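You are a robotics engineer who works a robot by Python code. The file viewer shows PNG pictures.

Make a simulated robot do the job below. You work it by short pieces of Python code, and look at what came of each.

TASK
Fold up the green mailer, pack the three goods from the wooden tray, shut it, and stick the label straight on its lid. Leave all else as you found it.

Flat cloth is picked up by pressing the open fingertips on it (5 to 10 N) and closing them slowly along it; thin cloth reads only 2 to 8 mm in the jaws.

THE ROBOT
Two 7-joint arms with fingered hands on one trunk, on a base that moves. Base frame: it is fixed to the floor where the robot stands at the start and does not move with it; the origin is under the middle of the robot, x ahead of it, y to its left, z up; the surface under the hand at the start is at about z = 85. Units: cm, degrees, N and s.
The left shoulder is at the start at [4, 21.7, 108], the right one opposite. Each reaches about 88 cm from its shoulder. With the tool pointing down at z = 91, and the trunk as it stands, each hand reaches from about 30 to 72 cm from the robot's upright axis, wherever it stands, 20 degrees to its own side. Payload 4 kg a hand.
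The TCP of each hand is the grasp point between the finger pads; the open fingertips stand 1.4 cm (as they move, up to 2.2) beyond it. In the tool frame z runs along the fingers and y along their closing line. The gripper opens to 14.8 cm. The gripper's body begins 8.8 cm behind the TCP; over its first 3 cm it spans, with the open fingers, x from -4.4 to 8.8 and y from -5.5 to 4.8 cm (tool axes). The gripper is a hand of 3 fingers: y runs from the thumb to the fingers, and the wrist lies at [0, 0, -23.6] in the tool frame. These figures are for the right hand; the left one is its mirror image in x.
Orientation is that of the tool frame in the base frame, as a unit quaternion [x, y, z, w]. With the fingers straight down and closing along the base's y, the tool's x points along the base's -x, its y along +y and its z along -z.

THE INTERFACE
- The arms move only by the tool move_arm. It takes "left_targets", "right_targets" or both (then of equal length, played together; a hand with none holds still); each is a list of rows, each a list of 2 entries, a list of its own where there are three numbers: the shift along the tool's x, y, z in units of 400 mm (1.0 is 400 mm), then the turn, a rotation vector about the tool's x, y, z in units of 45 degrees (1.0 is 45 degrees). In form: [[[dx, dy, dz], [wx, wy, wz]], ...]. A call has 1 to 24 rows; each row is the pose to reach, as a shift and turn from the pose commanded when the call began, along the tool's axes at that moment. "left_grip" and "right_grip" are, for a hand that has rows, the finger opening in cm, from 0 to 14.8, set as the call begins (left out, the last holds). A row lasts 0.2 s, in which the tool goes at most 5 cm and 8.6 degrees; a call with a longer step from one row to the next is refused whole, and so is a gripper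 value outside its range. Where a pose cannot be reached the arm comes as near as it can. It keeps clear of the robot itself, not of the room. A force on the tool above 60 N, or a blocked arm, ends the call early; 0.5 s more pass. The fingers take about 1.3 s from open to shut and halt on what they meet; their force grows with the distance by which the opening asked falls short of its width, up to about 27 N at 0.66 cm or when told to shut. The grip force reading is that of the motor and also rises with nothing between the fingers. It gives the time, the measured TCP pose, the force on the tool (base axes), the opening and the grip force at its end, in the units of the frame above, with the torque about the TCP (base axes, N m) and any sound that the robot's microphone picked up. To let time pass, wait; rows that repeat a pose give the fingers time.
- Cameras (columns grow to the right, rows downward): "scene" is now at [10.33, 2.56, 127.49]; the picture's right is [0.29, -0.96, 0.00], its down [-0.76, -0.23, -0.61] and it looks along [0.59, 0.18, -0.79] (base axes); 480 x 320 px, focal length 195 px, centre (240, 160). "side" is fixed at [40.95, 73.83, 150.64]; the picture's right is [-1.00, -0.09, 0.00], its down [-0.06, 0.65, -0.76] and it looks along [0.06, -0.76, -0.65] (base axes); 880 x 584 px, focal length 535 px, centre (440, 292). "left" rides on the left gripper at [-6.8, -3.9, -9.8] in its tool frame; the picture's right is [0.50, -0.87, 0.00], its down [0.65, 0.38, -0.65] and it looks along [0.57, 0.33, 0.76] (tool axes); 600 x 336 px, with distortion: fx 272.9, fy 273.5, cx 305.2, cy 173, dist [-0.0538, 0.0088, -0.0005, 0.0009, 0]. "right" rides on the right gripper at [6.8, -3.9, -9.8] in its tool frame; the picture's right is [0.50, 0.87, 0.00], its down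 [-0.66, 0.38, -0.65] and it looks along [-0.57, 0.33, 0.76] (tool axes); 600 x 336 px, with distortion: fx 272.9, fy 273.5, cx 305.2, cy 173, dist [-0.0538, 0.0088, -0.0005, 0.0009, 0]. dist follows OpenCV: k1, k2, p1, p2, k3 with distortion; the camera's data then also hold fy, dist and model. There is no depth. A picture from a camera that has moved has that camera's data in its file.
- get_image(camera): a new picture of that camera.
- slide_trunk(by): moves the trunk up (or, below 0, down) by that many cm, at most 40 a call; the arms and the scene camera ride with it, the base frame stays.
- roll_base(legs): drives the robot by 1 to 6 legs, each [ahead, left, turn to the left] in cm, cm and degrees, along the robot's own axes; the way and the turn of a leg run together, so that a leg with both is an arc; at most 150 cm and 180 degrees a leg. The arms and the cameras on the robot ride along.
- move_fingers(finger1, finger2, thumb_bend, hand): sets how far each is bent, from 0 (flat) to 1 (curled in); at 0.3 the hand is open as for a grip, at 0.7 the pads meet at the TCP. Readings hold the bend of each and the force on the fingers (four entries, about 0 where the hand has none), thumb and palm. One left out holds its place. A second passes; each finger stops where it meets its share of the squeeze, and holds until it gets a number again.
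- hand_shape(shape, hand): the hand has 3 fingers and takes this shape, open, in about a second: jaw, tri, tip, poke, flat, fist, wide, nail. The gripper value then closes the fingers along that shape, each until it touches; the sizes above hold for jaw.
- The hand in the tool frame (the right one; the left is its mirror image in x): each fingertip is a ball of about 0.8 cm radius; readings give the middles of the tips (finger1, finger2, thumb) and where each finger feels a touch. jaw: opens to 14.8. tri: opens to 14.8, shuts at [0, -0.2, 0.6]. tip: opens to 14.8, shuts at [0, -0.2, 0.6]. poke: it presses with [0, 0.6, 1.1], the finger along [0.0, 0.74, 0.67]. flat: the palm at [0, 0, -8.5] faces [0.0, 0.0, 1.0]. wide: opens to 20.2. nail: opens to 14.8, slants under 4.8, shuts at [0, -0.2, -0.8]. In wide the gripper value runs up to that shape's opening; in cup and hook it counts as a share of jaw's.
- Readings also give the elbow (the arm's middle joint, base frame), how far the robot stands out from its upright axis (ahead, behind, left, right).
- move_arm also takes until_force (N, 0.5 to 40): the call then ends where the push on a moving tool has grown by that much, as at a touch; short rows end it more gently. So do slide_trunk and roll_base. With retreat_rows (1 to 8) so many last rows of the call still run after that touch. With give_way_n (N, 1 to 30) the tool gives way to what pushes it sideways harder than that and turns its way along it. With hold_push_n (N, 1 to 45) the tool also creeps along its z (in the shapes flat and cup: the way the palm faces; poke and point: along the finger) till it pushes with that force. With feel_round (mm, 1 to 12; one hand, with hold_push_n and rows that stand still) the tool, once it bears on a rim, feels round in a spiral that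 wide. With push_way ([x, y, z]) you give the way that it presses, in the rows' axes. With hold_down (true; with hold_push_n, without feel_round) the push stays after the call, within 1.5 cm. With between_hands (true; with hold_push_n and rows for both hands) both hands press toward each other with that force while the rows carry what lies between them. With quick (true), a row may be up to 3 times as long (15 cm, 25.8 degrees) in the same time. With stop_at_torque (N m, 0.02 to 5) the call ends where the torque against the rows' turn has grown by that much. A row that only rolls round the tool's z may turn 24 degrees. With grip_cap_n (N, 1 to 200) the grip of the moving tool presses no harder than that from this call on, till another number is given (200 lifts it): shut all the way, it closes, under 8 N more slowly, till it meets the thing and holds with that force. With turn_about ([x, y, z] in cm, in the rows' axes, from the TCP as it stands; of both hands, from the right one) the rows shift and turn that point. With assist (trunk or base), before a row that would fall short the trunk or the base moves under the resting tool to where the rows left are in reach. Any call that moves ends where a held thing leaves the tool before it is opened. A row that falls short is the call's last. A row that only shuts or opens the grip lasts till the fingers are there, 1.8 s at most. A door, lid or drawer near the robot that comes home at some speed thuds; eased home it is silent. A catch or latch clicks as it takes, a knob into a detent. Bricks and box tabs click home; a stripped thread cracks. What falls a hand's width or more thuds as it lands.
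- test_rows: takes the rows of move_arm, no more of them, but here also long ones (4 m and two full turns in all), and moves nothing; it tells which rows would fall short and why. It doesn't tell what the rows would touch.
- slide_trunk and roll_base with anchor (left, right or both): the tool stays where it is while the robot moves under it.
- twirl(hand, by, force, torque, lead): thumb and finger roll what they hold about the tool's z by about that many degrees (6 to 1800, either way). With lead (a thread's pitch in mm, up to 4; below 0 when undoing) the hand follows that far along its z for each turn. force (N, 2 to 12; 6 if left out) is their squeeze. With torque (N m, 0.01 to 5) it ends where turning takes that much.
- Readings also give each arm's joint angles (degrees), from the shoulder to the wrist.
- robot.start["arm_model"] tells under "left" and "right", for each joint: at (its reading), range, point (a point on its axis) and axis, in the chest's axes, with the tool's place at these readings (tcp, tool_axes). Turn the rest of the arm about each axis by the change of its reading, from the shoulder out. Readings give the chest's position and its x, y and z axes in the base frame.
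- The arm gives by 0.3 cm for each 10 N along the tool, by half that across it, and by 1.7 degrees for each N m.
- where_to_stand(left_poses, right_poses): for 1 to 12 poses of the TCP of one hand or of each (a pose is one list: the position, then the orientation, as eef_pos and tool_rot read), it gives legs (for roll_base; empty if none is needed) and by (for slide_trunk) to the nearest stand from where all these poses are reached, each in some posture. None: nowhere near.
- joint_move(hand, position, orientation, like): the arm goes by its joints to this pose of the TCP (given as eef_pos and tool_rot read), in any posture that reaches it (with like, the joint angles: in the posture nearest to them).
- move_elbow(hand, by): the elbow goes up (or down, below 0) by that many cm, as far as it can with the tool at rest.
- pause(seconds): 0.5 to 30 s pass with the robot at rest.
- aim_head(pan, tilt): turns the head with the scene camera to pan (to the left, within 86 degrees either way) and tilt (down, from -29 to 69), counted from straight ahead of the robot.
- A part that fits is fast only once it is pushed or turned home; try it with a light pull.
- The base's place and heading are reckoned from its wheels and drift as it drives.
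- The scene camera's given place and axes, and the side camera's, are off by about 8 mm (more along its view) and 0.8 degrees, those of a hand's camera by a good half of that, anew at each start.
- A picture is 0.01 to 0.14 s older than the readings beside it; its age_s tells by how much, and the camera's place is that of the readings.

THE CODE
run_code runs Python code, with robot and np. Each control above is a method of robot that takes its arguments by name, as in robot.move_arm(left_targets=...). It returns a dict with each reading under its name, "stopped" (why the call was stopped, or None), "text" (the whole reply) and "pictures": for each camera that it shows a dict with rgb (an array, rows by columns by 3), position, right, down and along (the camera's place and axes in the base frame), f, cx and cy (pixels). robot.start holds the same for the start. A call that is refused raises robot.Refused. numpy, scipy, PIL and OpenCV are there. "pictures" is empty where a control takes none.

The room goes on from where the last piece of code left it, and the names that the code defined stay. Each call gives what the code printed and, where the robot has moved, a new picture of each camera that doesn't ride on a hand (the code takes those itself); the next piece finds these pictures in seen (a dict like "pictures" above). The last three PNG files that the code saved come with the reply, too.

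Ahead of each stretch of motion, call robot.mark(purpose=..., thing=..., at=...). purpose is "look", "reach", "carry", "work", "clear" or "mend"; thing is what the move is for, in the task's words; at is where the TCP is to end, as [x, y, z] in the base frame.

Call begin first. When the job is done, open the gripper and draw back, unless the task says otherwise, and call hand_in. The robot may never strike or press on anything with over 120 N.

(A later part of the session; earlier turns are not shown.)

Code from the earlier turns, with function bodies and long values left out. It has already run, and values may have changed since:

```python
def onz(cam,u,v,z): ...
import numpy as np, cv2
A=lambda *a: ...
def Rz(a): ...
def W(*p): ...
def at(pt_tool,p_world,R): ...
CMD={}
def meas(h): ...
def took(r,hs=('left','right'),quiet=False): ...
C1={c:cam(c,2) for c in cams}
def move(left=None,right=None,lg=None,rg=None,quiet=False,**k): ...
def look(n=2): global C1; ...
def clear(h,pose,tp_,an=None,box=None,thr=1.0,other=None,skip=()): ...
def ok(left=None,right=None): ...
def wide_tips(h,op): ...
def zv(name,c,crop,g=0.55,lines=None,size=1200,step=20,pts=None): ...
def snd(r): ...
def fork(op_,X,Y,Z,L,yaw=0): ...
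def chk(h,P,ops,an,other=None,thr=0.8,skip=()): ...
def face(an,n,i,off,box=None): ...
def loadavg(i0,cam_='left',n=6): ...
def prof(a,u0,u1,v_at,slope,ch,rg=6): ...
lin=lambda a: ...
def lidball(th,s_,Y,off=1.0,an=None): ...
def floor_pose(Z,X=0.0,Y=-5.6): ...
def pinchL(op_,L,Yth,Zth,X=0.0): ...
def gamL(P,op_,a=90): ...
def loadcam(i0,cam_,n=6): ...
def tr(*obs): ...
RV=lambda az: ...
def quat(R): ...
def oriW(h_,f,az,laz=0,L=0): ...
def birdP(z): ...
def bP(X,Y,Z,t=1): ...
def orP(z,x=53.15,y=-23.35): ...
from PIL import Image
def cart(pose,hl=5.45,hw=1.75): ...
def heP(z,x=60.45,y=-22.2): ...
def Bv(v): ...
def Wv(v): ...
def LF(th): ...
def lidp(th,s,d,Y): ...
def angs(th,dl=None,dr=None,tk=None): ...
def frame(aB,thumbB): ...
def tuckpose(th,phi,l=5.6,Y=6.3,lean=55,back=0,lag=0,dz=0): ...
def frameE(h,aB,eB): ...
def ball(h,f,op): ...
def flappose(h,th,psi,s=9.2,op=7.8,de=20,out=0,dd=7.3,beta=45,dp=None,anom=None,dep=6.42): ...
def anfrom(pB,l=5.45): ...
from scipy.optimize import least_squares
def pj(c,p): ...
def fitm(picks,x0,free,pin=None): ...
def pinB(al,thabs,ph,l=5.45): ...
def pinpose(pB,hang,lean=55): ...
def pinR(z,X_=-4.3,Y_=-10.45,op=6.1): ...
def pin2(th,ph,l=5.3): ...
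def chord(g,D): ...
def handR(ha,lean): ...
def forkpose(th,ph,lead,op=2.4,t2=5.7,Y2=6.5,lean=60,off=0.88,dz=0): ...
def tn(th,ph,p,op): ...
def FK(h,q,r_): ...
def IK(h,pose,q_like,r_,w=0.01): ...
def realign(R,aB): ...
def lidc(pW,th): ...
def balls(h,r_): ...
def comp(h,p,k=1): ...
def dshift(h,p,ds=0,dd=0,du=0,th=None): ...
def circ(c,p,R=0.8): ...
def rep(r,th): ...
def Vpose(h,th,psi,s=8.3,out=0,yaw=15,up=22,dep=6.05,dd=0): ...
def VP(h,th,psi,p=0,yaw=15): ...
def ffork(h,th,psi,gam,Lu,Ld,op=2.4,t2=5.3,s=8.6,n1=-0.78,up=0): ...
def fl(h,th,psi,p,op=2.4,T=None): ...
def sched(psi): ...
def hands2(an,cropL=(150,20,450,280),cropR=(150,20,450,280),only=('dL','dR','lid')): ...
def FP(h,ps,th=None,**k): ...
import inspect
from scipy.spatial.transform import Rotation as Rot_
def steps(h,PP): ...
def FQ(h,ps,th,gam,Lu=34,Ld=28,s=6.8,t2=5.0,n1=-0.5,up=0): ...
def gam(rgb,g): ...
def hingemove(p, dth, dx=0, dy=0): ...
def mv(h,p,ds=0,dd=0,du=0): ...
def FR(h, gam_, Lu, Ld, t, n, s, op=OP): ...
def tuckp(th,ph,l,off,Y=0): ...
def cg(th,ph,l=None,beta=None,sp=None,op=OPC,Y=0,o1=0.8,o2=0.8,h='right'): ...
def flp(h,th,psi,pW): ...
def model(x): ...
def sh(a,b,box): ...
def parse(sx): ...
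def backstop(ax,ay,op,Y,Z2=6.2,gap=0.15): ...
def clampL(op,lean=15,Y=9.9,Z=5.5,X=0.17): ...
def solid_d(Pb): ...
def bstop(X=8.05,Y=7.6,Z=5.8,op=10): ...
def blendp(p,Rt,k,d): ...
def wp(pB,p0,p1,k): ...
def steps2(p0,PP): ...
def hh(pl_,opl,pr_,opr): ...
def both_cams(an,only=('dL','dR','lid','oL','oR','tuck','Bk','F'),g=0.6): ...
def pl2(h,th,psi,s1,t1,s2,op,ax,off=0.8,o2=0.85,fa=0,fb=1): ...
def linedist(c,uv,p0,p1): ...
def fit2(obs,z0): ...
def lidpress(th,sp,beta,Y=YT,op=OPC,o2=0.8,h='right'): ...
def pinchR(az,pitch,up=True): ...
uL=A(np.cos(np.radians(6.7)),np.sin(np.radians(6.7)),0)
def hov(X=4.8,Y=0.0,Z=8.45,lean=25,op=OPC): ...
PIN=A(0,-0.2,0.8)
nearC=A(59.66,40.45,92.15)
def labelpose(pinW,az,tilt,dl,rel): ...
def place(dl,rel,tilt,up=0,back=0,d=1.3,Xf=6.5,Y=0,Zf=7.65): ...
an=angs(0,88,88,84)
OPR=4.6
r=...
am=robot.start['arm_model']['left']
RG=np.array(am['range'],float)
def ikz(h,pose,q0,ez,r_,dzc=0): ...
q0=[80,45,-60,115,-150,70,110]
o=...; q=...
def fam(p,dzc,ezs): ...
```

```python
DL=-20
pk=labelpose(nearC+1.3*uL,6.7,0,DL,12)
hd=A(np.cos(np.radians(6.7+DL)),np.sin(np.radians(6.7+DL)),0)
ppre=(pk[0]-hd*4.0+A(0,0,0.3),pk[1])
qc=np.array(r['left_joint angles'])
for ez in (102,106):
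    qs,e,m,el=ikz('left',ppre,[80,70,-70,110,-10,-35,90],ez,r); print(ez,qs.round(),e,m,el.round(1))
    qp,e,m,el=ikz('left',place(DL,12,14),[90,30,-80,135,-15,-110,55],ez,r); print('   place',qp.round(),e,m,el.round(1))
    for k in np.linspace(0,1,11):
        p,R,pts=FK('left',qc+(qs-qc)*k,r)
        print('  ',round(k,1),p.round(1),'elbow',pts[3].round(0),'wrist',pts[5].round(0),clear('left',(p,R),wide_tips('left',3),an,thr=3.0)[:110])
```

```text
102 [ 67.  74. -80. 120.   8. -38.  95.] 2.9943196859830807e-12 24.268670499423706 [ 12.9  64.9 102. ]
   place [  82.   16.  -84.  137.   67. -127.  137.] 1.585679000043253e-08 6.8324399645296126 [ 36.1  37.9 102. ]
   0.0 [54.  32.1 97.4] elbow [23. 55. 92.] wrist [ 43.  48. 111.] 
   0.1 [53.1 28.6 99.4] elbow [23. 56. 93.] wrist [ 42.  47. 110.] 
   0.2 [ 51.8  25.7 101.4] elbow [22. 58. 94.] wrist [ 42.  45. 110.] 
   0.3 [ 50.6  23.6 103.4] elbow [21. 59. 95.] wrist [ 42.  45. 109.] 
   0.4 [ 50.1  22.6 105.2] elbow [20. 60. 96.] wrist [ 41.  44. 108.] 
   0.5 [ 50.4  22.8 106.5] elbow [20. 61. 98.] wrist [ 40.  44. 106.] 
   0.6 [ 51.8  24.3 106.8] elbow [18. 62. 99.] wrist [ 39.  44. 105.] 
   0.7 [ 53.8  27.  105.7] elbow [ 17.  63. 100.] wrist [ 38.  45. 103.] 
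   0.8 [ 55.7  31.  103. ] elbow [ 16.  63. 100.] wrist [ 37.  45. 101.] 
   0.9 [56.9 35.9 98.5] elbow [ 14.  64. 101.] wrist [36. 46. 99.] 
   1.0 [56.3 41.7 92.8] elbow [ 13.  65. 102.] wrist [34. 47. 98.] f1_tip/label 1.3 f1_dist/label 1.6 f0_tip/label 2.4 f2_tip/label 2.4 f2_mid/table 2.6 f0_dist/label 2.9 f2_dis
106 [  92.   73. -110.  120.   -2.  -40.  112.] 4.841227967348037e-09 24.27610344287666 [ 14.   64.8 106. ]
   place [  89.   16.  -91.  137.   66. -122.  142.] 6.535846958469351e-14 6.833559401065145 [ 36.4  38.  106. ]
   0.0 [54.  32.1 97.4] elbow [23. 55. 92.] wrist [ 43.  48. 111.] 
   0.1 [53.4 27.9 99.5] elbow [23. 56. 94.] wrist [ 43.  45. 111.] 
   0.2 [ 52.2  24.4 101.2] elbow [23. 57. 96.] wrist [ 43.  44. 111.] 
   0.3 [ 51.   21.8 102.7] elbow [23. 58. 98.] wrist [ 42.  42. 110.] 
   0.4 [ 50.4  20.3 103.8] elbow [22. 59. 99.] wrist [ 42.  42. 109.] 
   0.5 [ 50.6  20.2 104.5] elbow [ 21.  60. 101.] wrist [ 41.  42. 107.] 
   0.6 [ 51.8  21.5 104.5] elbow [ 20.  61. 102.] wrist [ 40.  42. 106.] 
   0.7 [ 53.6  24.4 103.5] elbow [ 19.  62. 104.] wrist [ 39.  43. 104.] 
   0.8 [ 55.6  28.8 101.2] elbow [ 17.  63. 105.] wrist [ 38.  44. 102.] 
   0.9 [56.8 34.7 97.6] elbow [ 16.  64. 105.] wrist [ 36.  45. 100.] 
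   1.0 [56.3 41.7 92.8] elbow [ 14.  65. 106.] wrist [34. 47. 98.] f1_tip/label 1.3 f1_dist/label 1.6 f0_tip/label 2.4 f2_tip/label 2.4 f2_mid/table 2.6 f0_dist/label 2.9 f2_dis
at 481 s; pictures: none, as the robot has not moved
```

```python
qs,e,m,el=ikz('left',ppre,[80,70,-70,110,-10,-35,90],104,r); print(qs.round(),el.round(1))
for k in np.linspace(0.85,1,7):
    p,R,pts=FK('left',qc+(qs-qc)*k,r); print(round(k,2),clear('left',(p,R),wide_tips('left',3),an,thr=1.5))
print(min(hh(FK('left',qc+(qs-qc)*k,r)[:2],3,meas('right'),OPR) for k in np.linspace(0,1,21)))
robot.mark(purpose='mend',thing='label (new arm posture after the forearm touched the table)',at=[float(v) for v in ppre[0]])
r=robot.joint_move(hand='left',position=[float(v) for v in ppre[0]],orientation=[float(v) for v in Rot_.from_matrix(ppre[1]).as_quat()],like=[float(v) for v in qs])
took(r)
print(r['text'][-400:]); print(CMD['left'][0],ppre[0],meas('left')[0])
look(3)
both_cams(None,g=0.8).save('/tmp/h.png')
zv('/tmp/a.png',C1['side'],(160,400,400,570),1.0,step=10,size=1200)
```

```text
[ 79.  74. -95. 120.   3. -39. 104.] [ 13.4  64.9 104. ]
0.85 
0.88 
0.9 
0.92 
0.95 
0.98 
1.0 f1_tip/label 1.3
7.9
t 486.1 stopped: None
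  left tcpB [ 7.98 36.99  7.73] F_B [-0.3 -0.2 -0.2] open 2.88 gf 0.1 ff [0.1, 0.0, 0.0, 0.0, 0.0, 0.0] q [73.7, 74.2, -88.0, 120.9, 6.3, -39.3, 99.6]
     tipsB [[8.29, 34.8, 8.77], [9.21, 38.72, 8.64], [8.07, 36.92, 5.38]]
  right tcpB [ 0.35  2.78 13.98] F_B [ 0.5 -0.  -0.2] open 4.54 gf 0.0 ff [0.0, 0.0, 0.0, 0.1, 0.0, 0.1] q [99.9, 14.7, -77.5, 71.0, -113.6, 124.6, 78.6]
     tipsB [[-2.77, 2.91, 13.96], [1.85, 5.51, 13.74], [1.61, 0.38, 12.54]]
  + the left forearm leant on something, up to 13 N : 
  + stops so far : 1
1.0, -113.6, 124.6, 78.6]
right_elbow: [35.72, -19.43, 113.63]
the left forearm leant on something, up to 13 N
trunk travel left (down, up): [-23.7, 26.9]
robot x, y, heading: [-3.53, 9.35, -0.5]
stands out: [62.2, 27.6, 63.0, 35.4]
chest position: [-3.09, 9.37, 106.61]
chest axes: [[1.0, -0.0031, -0.0044], [0.0031, 1.0, -0.0015], [0.0044, 0.0015, 1.0]]
head pan, tilt: [16.7, 52.0]
stops so far: 1
[54.49 32.17 97.13] [56.34 41.69 92.81] [56.36 41.71 92.73]
at 486 s; pictures: scene, side, h.png, a.png
```

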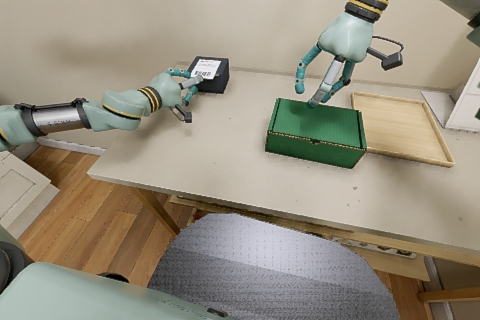

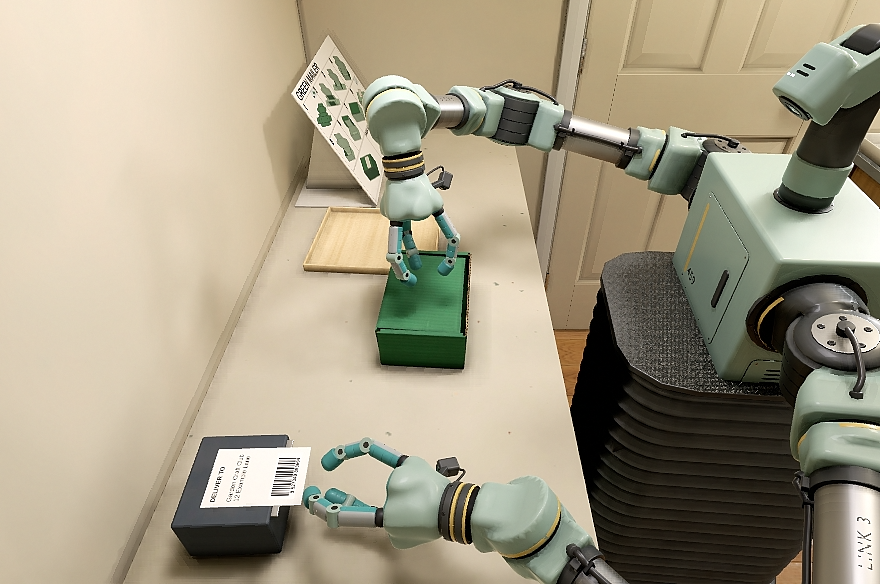

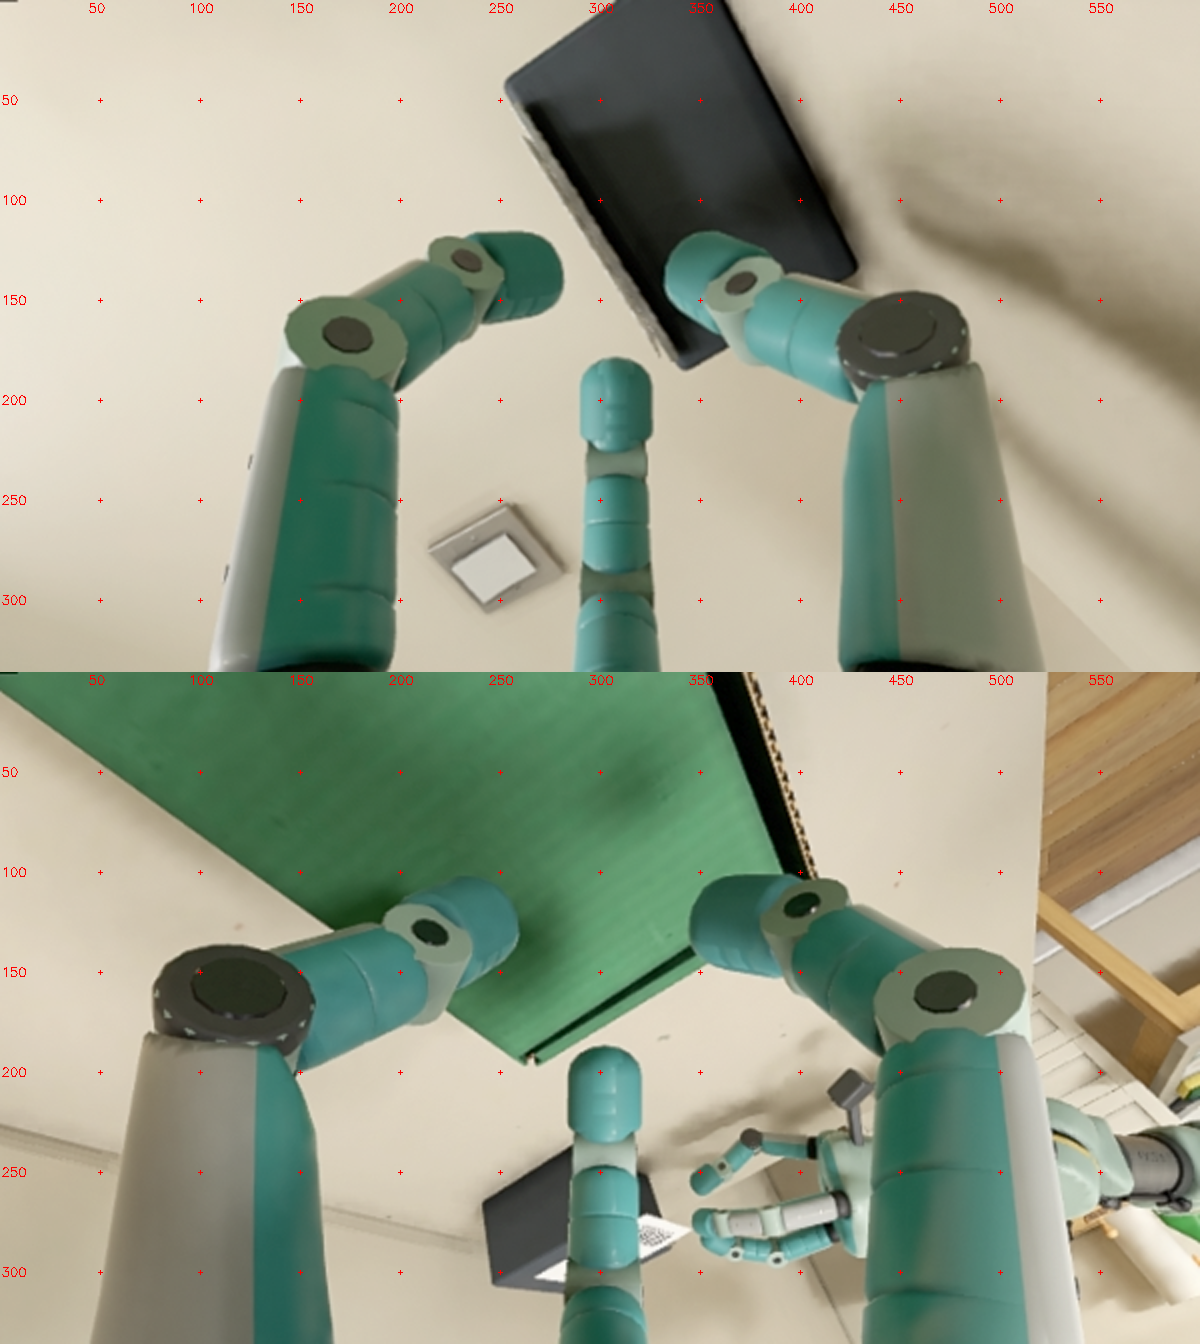

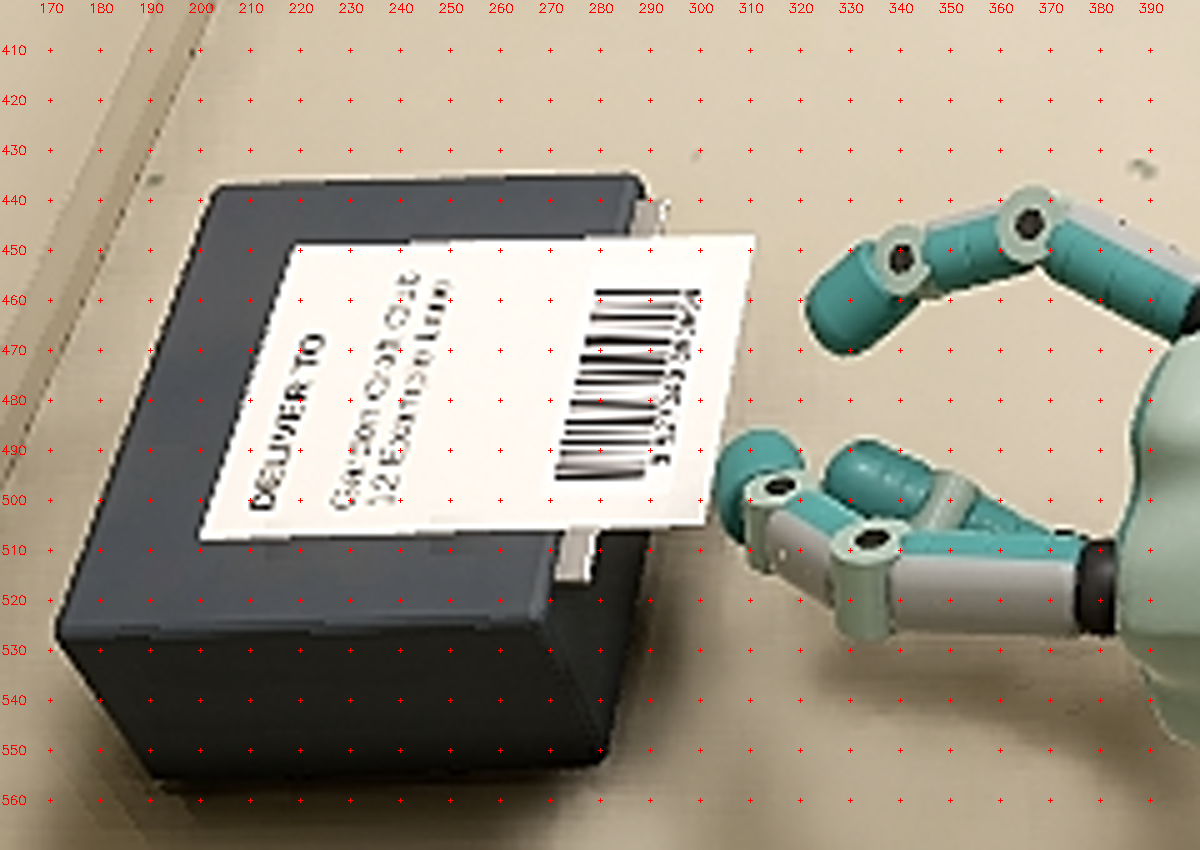

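```python
CMD['left']=(ppre[0].copy(),ppre[1].copy()); print(r['left_elbow'])
Lc=C1['left']; D=C1['side']
cor=np.array([(60.12,36.62,92.15),(59.2,44.3,92.15),(70.7,45.65,92.15),(71.65,37.87,92.15)])
pts=[pj(Lc,c) for c in cor]; print(np.round(pts,1))
a_=C1['left']['rgb']
im=Image.fromarray(a_).crop((240,40,360,200)).resize((840,1120),Image.BICUBIC)
from PIL import ImageDraw, ImageOps
im=ImageOps.autocontrast(im); d=ImageDraw.Draw(im)
for p in pts: 
    u,v=(p[0]-240+0.5)*7,(p[1]-40+0.5)*7; d.ellipse((u-4,v-4,u+4,v+4),outline=(255,0,255))
for u in range(240,360,10): d.text(((u-240)*7,2),str(u),fill=(255,0,0))
for v in range(40,200,10): d.text((2,(v-40)*7),str(v),fill=(255,0,0))
for u in range(240,360,10):
    for v in range(40,200,10): d.point(((u-240+0.5)*7,(v-40+0.5)*7),fill=(255,0,0))
im.save('/tmp/a.png')
```

```text
[12.81, 64.94, 103.21]
[[264.9  61.8]
 [336.6 177.3]
 [324.  142.1]
 [281.6  72.8]]
at 486 s; pictures: a.png
```

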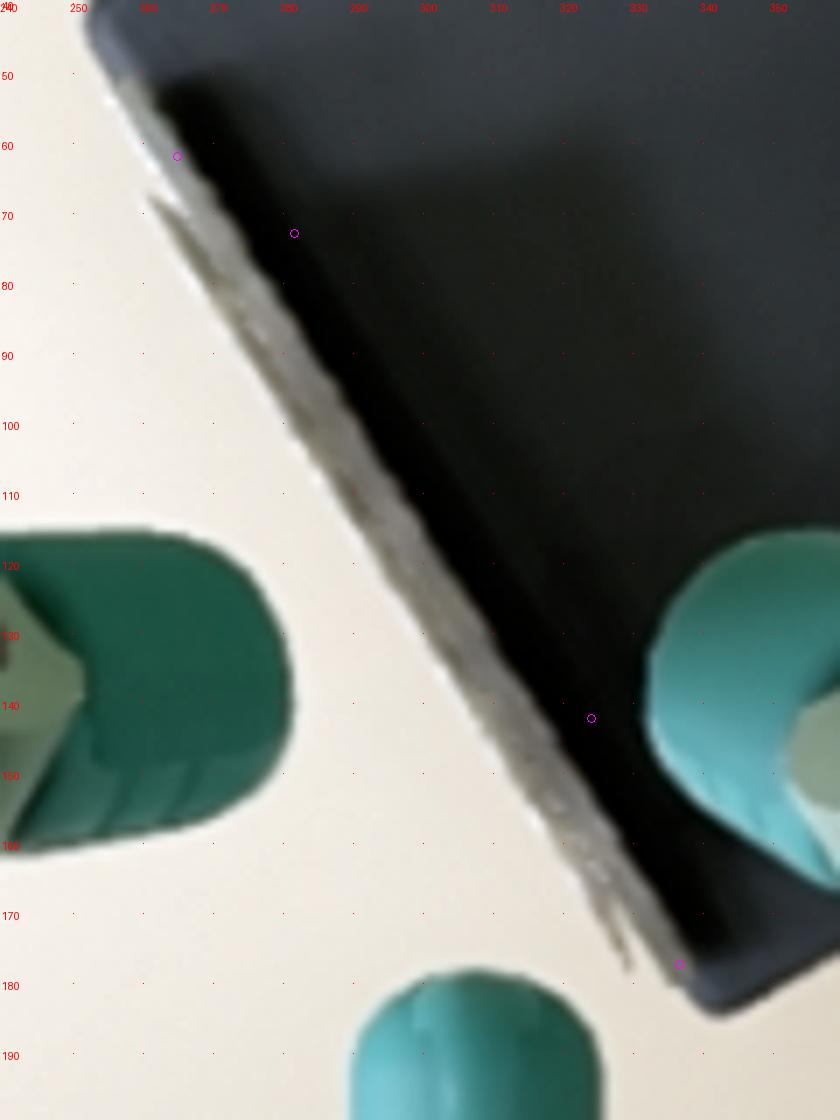

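```python
S=C1['scene']
nR=tr((Lc,260.5,67),(D,311,447)); nL=tr((Lc,329.7,178.5),(D,301,505))
print(nR,nL)
print(np.round(onz(D,218.5,449,92.4),2),np.round(onz(D,200,508,92.4),2))
# fingertips seen by the side camera, as a check of its offset
m=meas('left')
for f_,uv in ((0,(329.5,462)),(2,(334,496)),(1,(310.5,494.5))):
    P_=m[0]+m[1]@A(*r['left_fingertips'][f_]); print(f_,np.round(pj(D,P_),1),uv)
```

```text
Traceback (most recent call last):
  File "code399", line 2, in <module>
    nR=tr((Lc,260.5,67),(D,311,447)); nL=tr((Lc,329.7,178.5),(D,301,505))
  File "code248", line 4, in tr
    for c,uv in obs:
        ^^^^
ValueError: too many values to unpack (expected 2)
at 486 s; pictures: none, as the robot has not moved
```

```python
nR=tr((Lc,(260.5,67)),(D,(311,447))); nL=tr((Lc,(329.7,178.5)),(D,(301,505)))
print(nR,nL)
print(np.round(onz(D,218.5,449,92.4),2),np.round(onz(D,200,508,92.4),2))
m=meas('left')
for f_,uv in ((0,(329.5,462)),(2,(334,496)),(1,(310.5,494.5))):
    P_=m[0]+m[1]@A(*r['left_fingertips'][f_]); print(f_,np.round(pj(D,P_),1),uv,np.round(pj(Lc,P_),1))
```

```text
(array([60.14, 36.75, 92.48]), [0.05, 0.05]) (array([59.29, 44.3 , 92.49]), [0.13, 0.13])
[71.64 37.98 92.4 ] [70.65 45.68 92.4 ]
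0 [331.5 462.3] (329.5, 462) [266.4 138. ]
2 [333.  493.7] (334, 496) [351.4 138.3]
1 [315.8 492.7] (310.5, 494.5) [310.5 190.9]
at 486 s; pictures: none, as the robot has not moved
```

```python
nearC=A(59.72,40.52,92.43); AZL=6.55; uL=A(np.cos(np.radians(AZL)),np.sin(np.radians(AZL)),0)
pk=labelpose(nearC+1.3*uL,AZL,0,DL,12)
c0=CMD['left']
PL=[(c0[0]+(pk[0]-c0[0])*k,pk[1]) for k in (0.25,0.62,0.9,1.0)]
res_=ok(left=PL); print(res_)
if res_=='OK':
    robot.mark(purpose='reach',thing='label',at=[float(v) for v in pk[0]])
    r=move(PL,None,lg=2.2)
    look(2)
    zv('/tmp/a.png',C1['side'],(160,400,400,570),1.0,step=10,size=1200)
    zv('/tmp/b.png',C1['left'],(200,20,420,240),0.8,step=20,size=900)
    print(r['left_fingertips'])
```

```text
OK
t 487.4 stopped: None
  left tcpB [11.77 36.09  7.84] F_B [0.6 0.5 0.1] open 2.26 gf 0.1 ff [0.0, 0.0, 0.0, 0.0, 0.0, 0.0] q [76.2, 68.5, -89.5, 113.6, 7.4, -37.4, 98.3]
     tipsB [[12.02, 34.39, 8.59], [12.8, 37.5, 8.54], [11.98, 36.02, 5.89]]
  + left joints allow a turn about the tool's z of : [310.0, -200.0]
  + stops so far : 1
   left err [-0.13 -0.01  0.05] 0.2 elbow [16.32, 63.9, 102.99]
[[-1.59, 0.86, 0.48], [1.61, 0.83, 0.5], [-0.01, -1.86, 0.62]]
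at 487 s; pictures: scene, side, a.png, b.png
```

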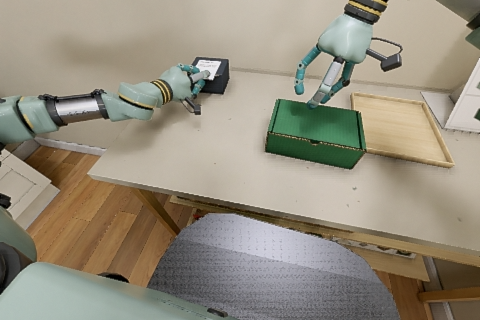

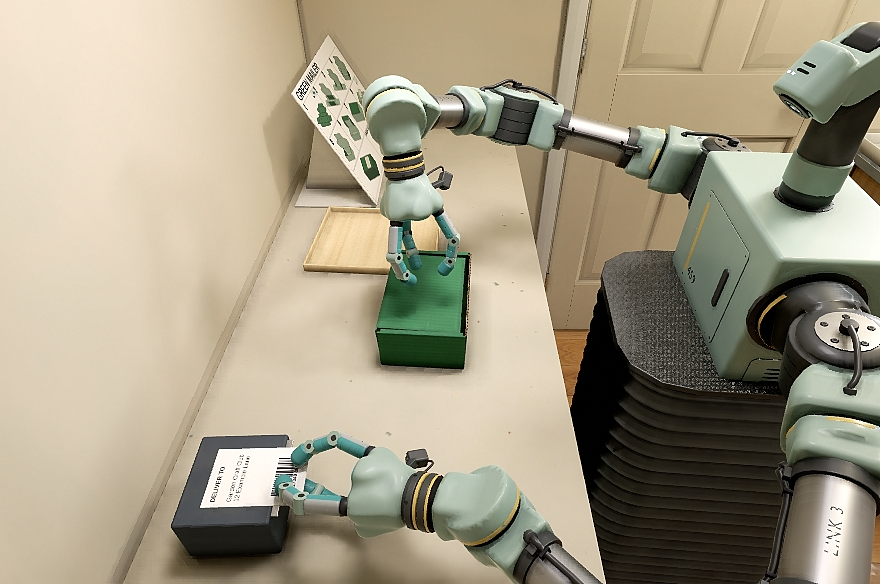

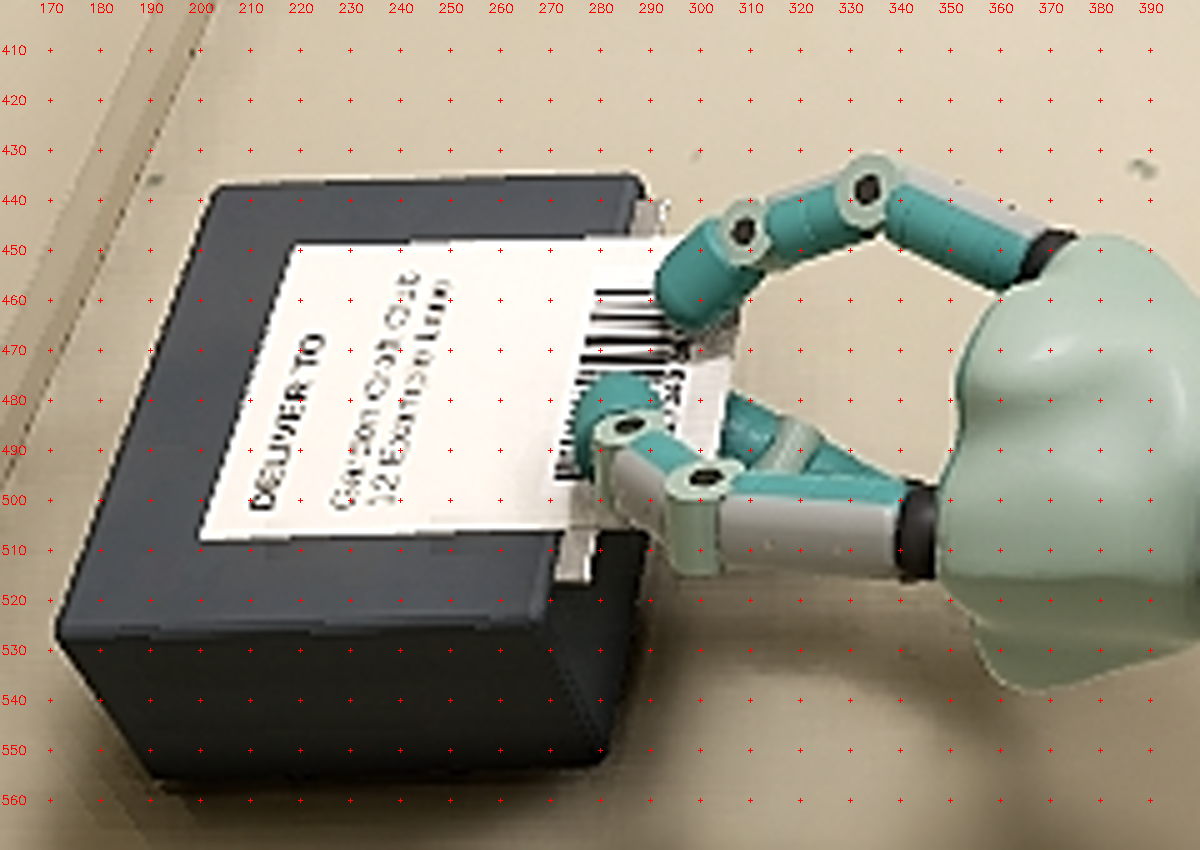

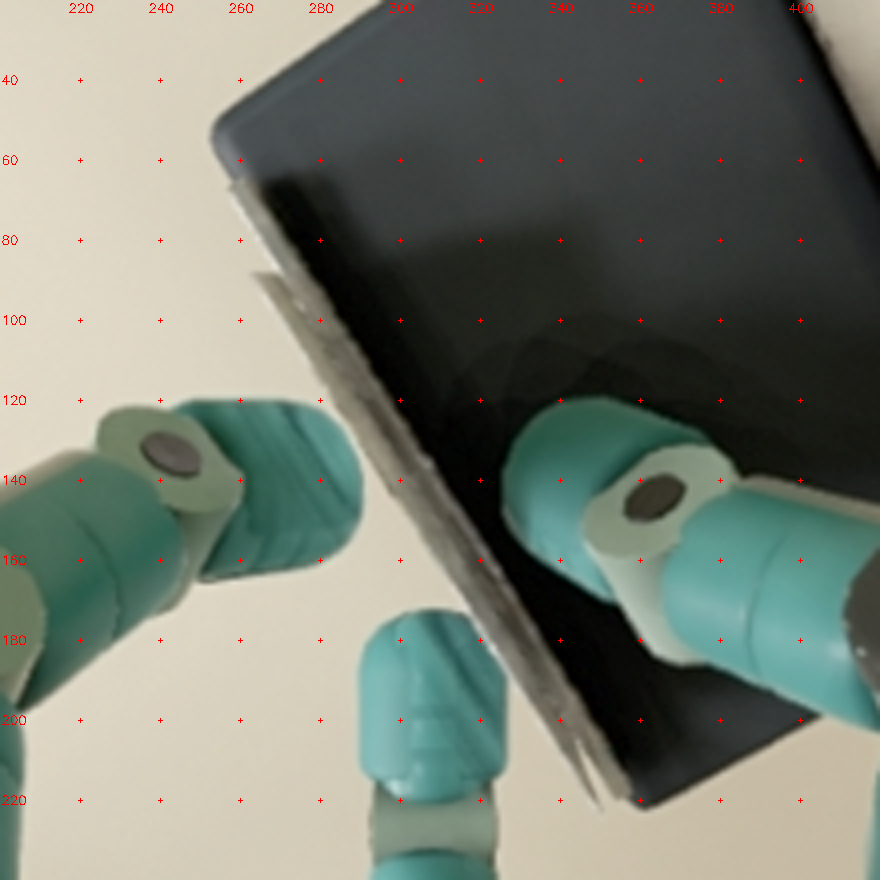

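```python
r=move([CMD['left']],None,lg=0,grip_cap_n=12)
print(r['left_fingertips'])
look(2)
zv('/tmp/a.png',C1['side'],(160,400,400,570),1.0,step=10,size=1200)
zv('/tmp/b.png',C1['left'],(200,20,420,240),0.8,step=20,size=900)
```

```text
t 488.8 stopped: None
  left tcpB [12.02 36.09  7.98] F_B [1.2  0.79 2.8 ] open 0.08 gf 12.2 ff [0.0, 0.0, 0.0, 0.0, 5.6, 0.1] q [76.1, 68.4, -89.4, 113.5, 7.3, -37.3, 98.4]
     tipsB [[12.48, 35.39, 8.38], [12.81, 36.49, 8.33], [12.45, 35.98, 7.06]]
  + left_mean force : [-0.13, 0.13, 0.46]
  + left_touch : [None, None, [-0.03, -0.21, 0.53]]
  + right_mean force : [0.05, 0.03, 0.07]
  + left joints allow a turn about the tool's z of : [310.0, -200.0]
  + stops so far : 1
   left err [ 0.12 -0.01  0.19] 0.2 elbow [16.25, 63.87, 103.0]
[[-0.57, 0.51, 0.51], [0.58, 0.48, 0.58], [0.0, -0.81, 0.62]]
at 489 s; pictures: scene, side, a.png, b.png
```

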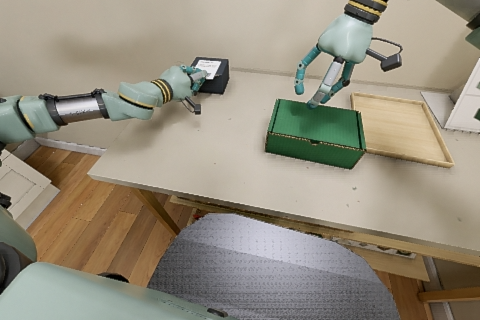

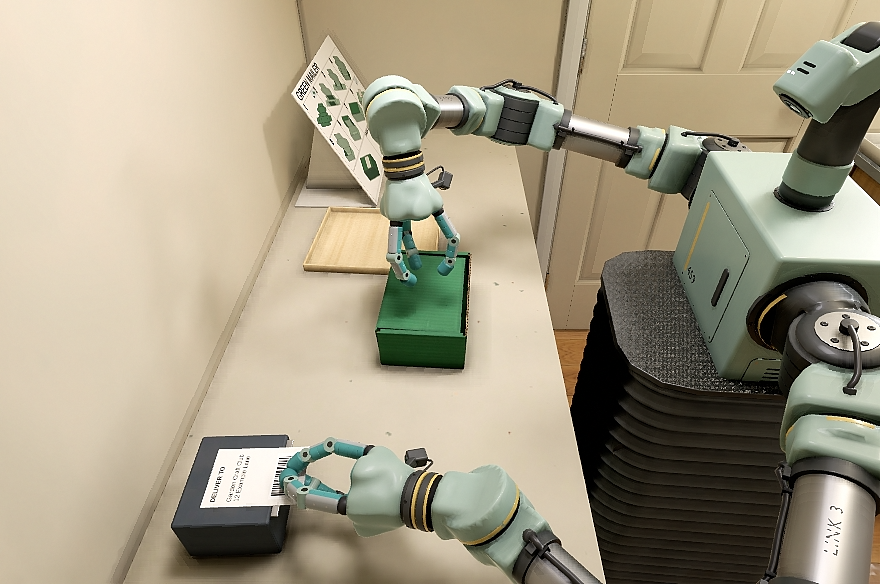

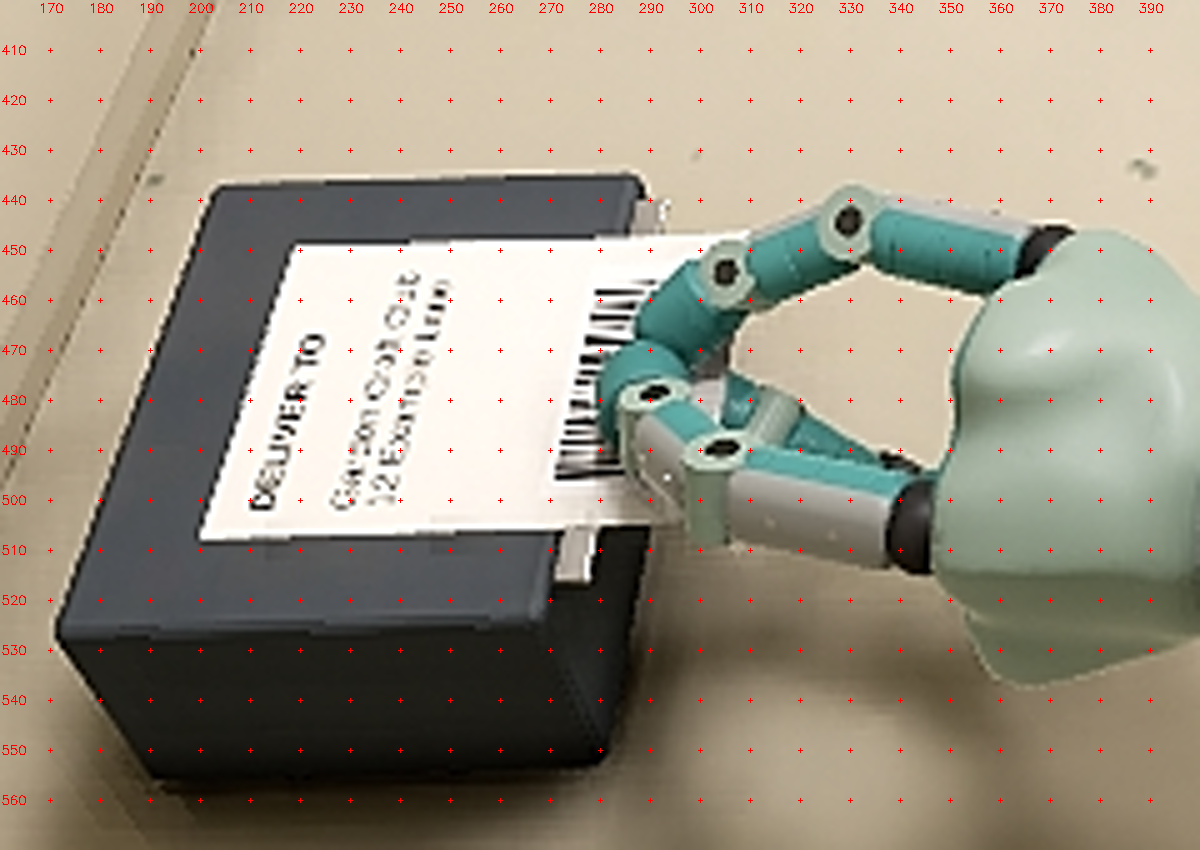

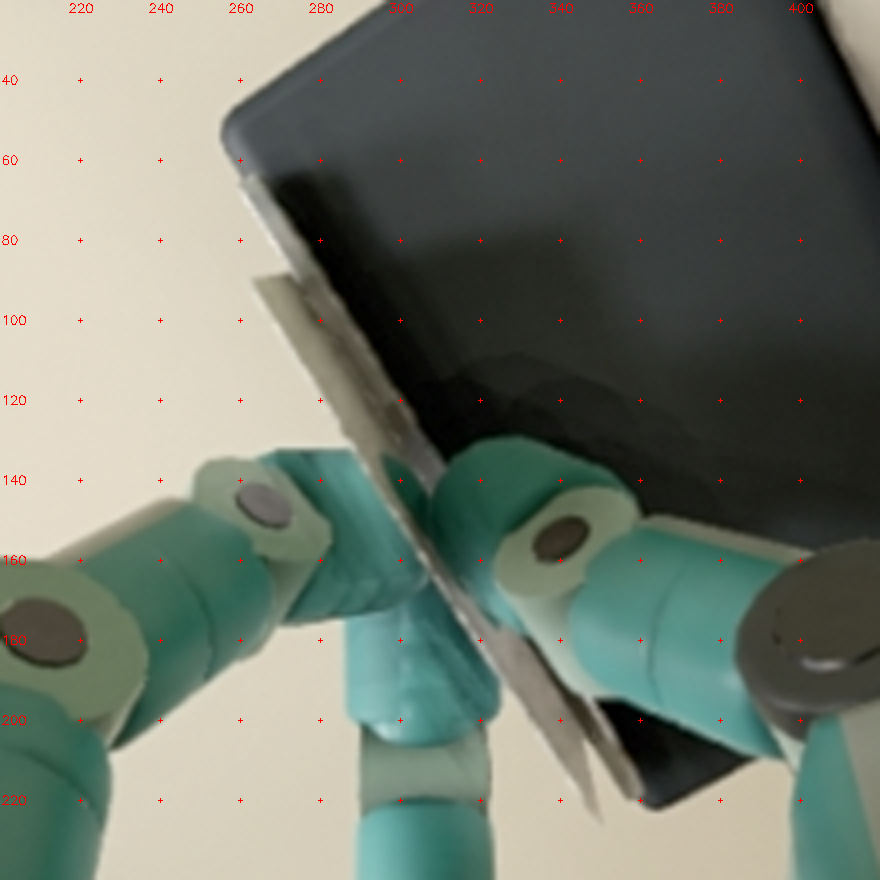

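```python
c0=CMD['left']
PL=[(c0[0]+A(0,0,z_)-uL*b_,c0[1]) for z_,b_ in [(0.3,0.1),(0.9,0.4),(1.8,1.0),(3.0,1.9),(4.2,3.0)]]
res_=ok(left=PL); print(res_)
if res_=='OK':
    robot.mark(purpose='carry',thing='label',at=[float(v) for v in place(DL,12,14)[0]])
    r=move(PL,None,until_force=7)
    print(r['left_fingertips'],snd(r))
    look(2)
    zv('/tmp/a.png',C1['side'],(160,400,400,570),1.0,step=10,size=1200)
    both_cams(None,g=0.8).save('/tmp/h.png')
    zv('/tmp/b.png',C1['scene'],(150,35,250,115),1.0,step=10,size=1000)
```

```text
OK
t 491.5 stopped: None
  left tcpB [ 8.95 35.84 12.15] F_B [0.4 0.2 0. ] open 0.02 gf 11.8 ff [0.1, 0.0, 0.1, 0.0, 10.6, 0.1] q [82.1, 72.6, -89.9, 121.6, 18.2, -42.1, 93.3]
     tipsB [[9.4, 35.28, 12.49], [9.6, 36.28, 12.34], [9.37, 35.74, 11.23]]
  + left_touch : [None, None, [0.01, -0.2, 0.47]]
  + left joints allow a turn about the tool's z of : [300.0, -190.0]
  + stops so far : 1
   left err [0.03 0.07 0.16] 0.3 elbow [14.38, 64.75, 104.95]
['t: 491.5', 'stops so far: 1']
[[-0.44, 0.45, 0.49], [0.58, 0.3, 0.47], [0.0, -0.81, 0.62]] None
at 491 s; pictures: scene, side, a.png, h.png, b.png
```

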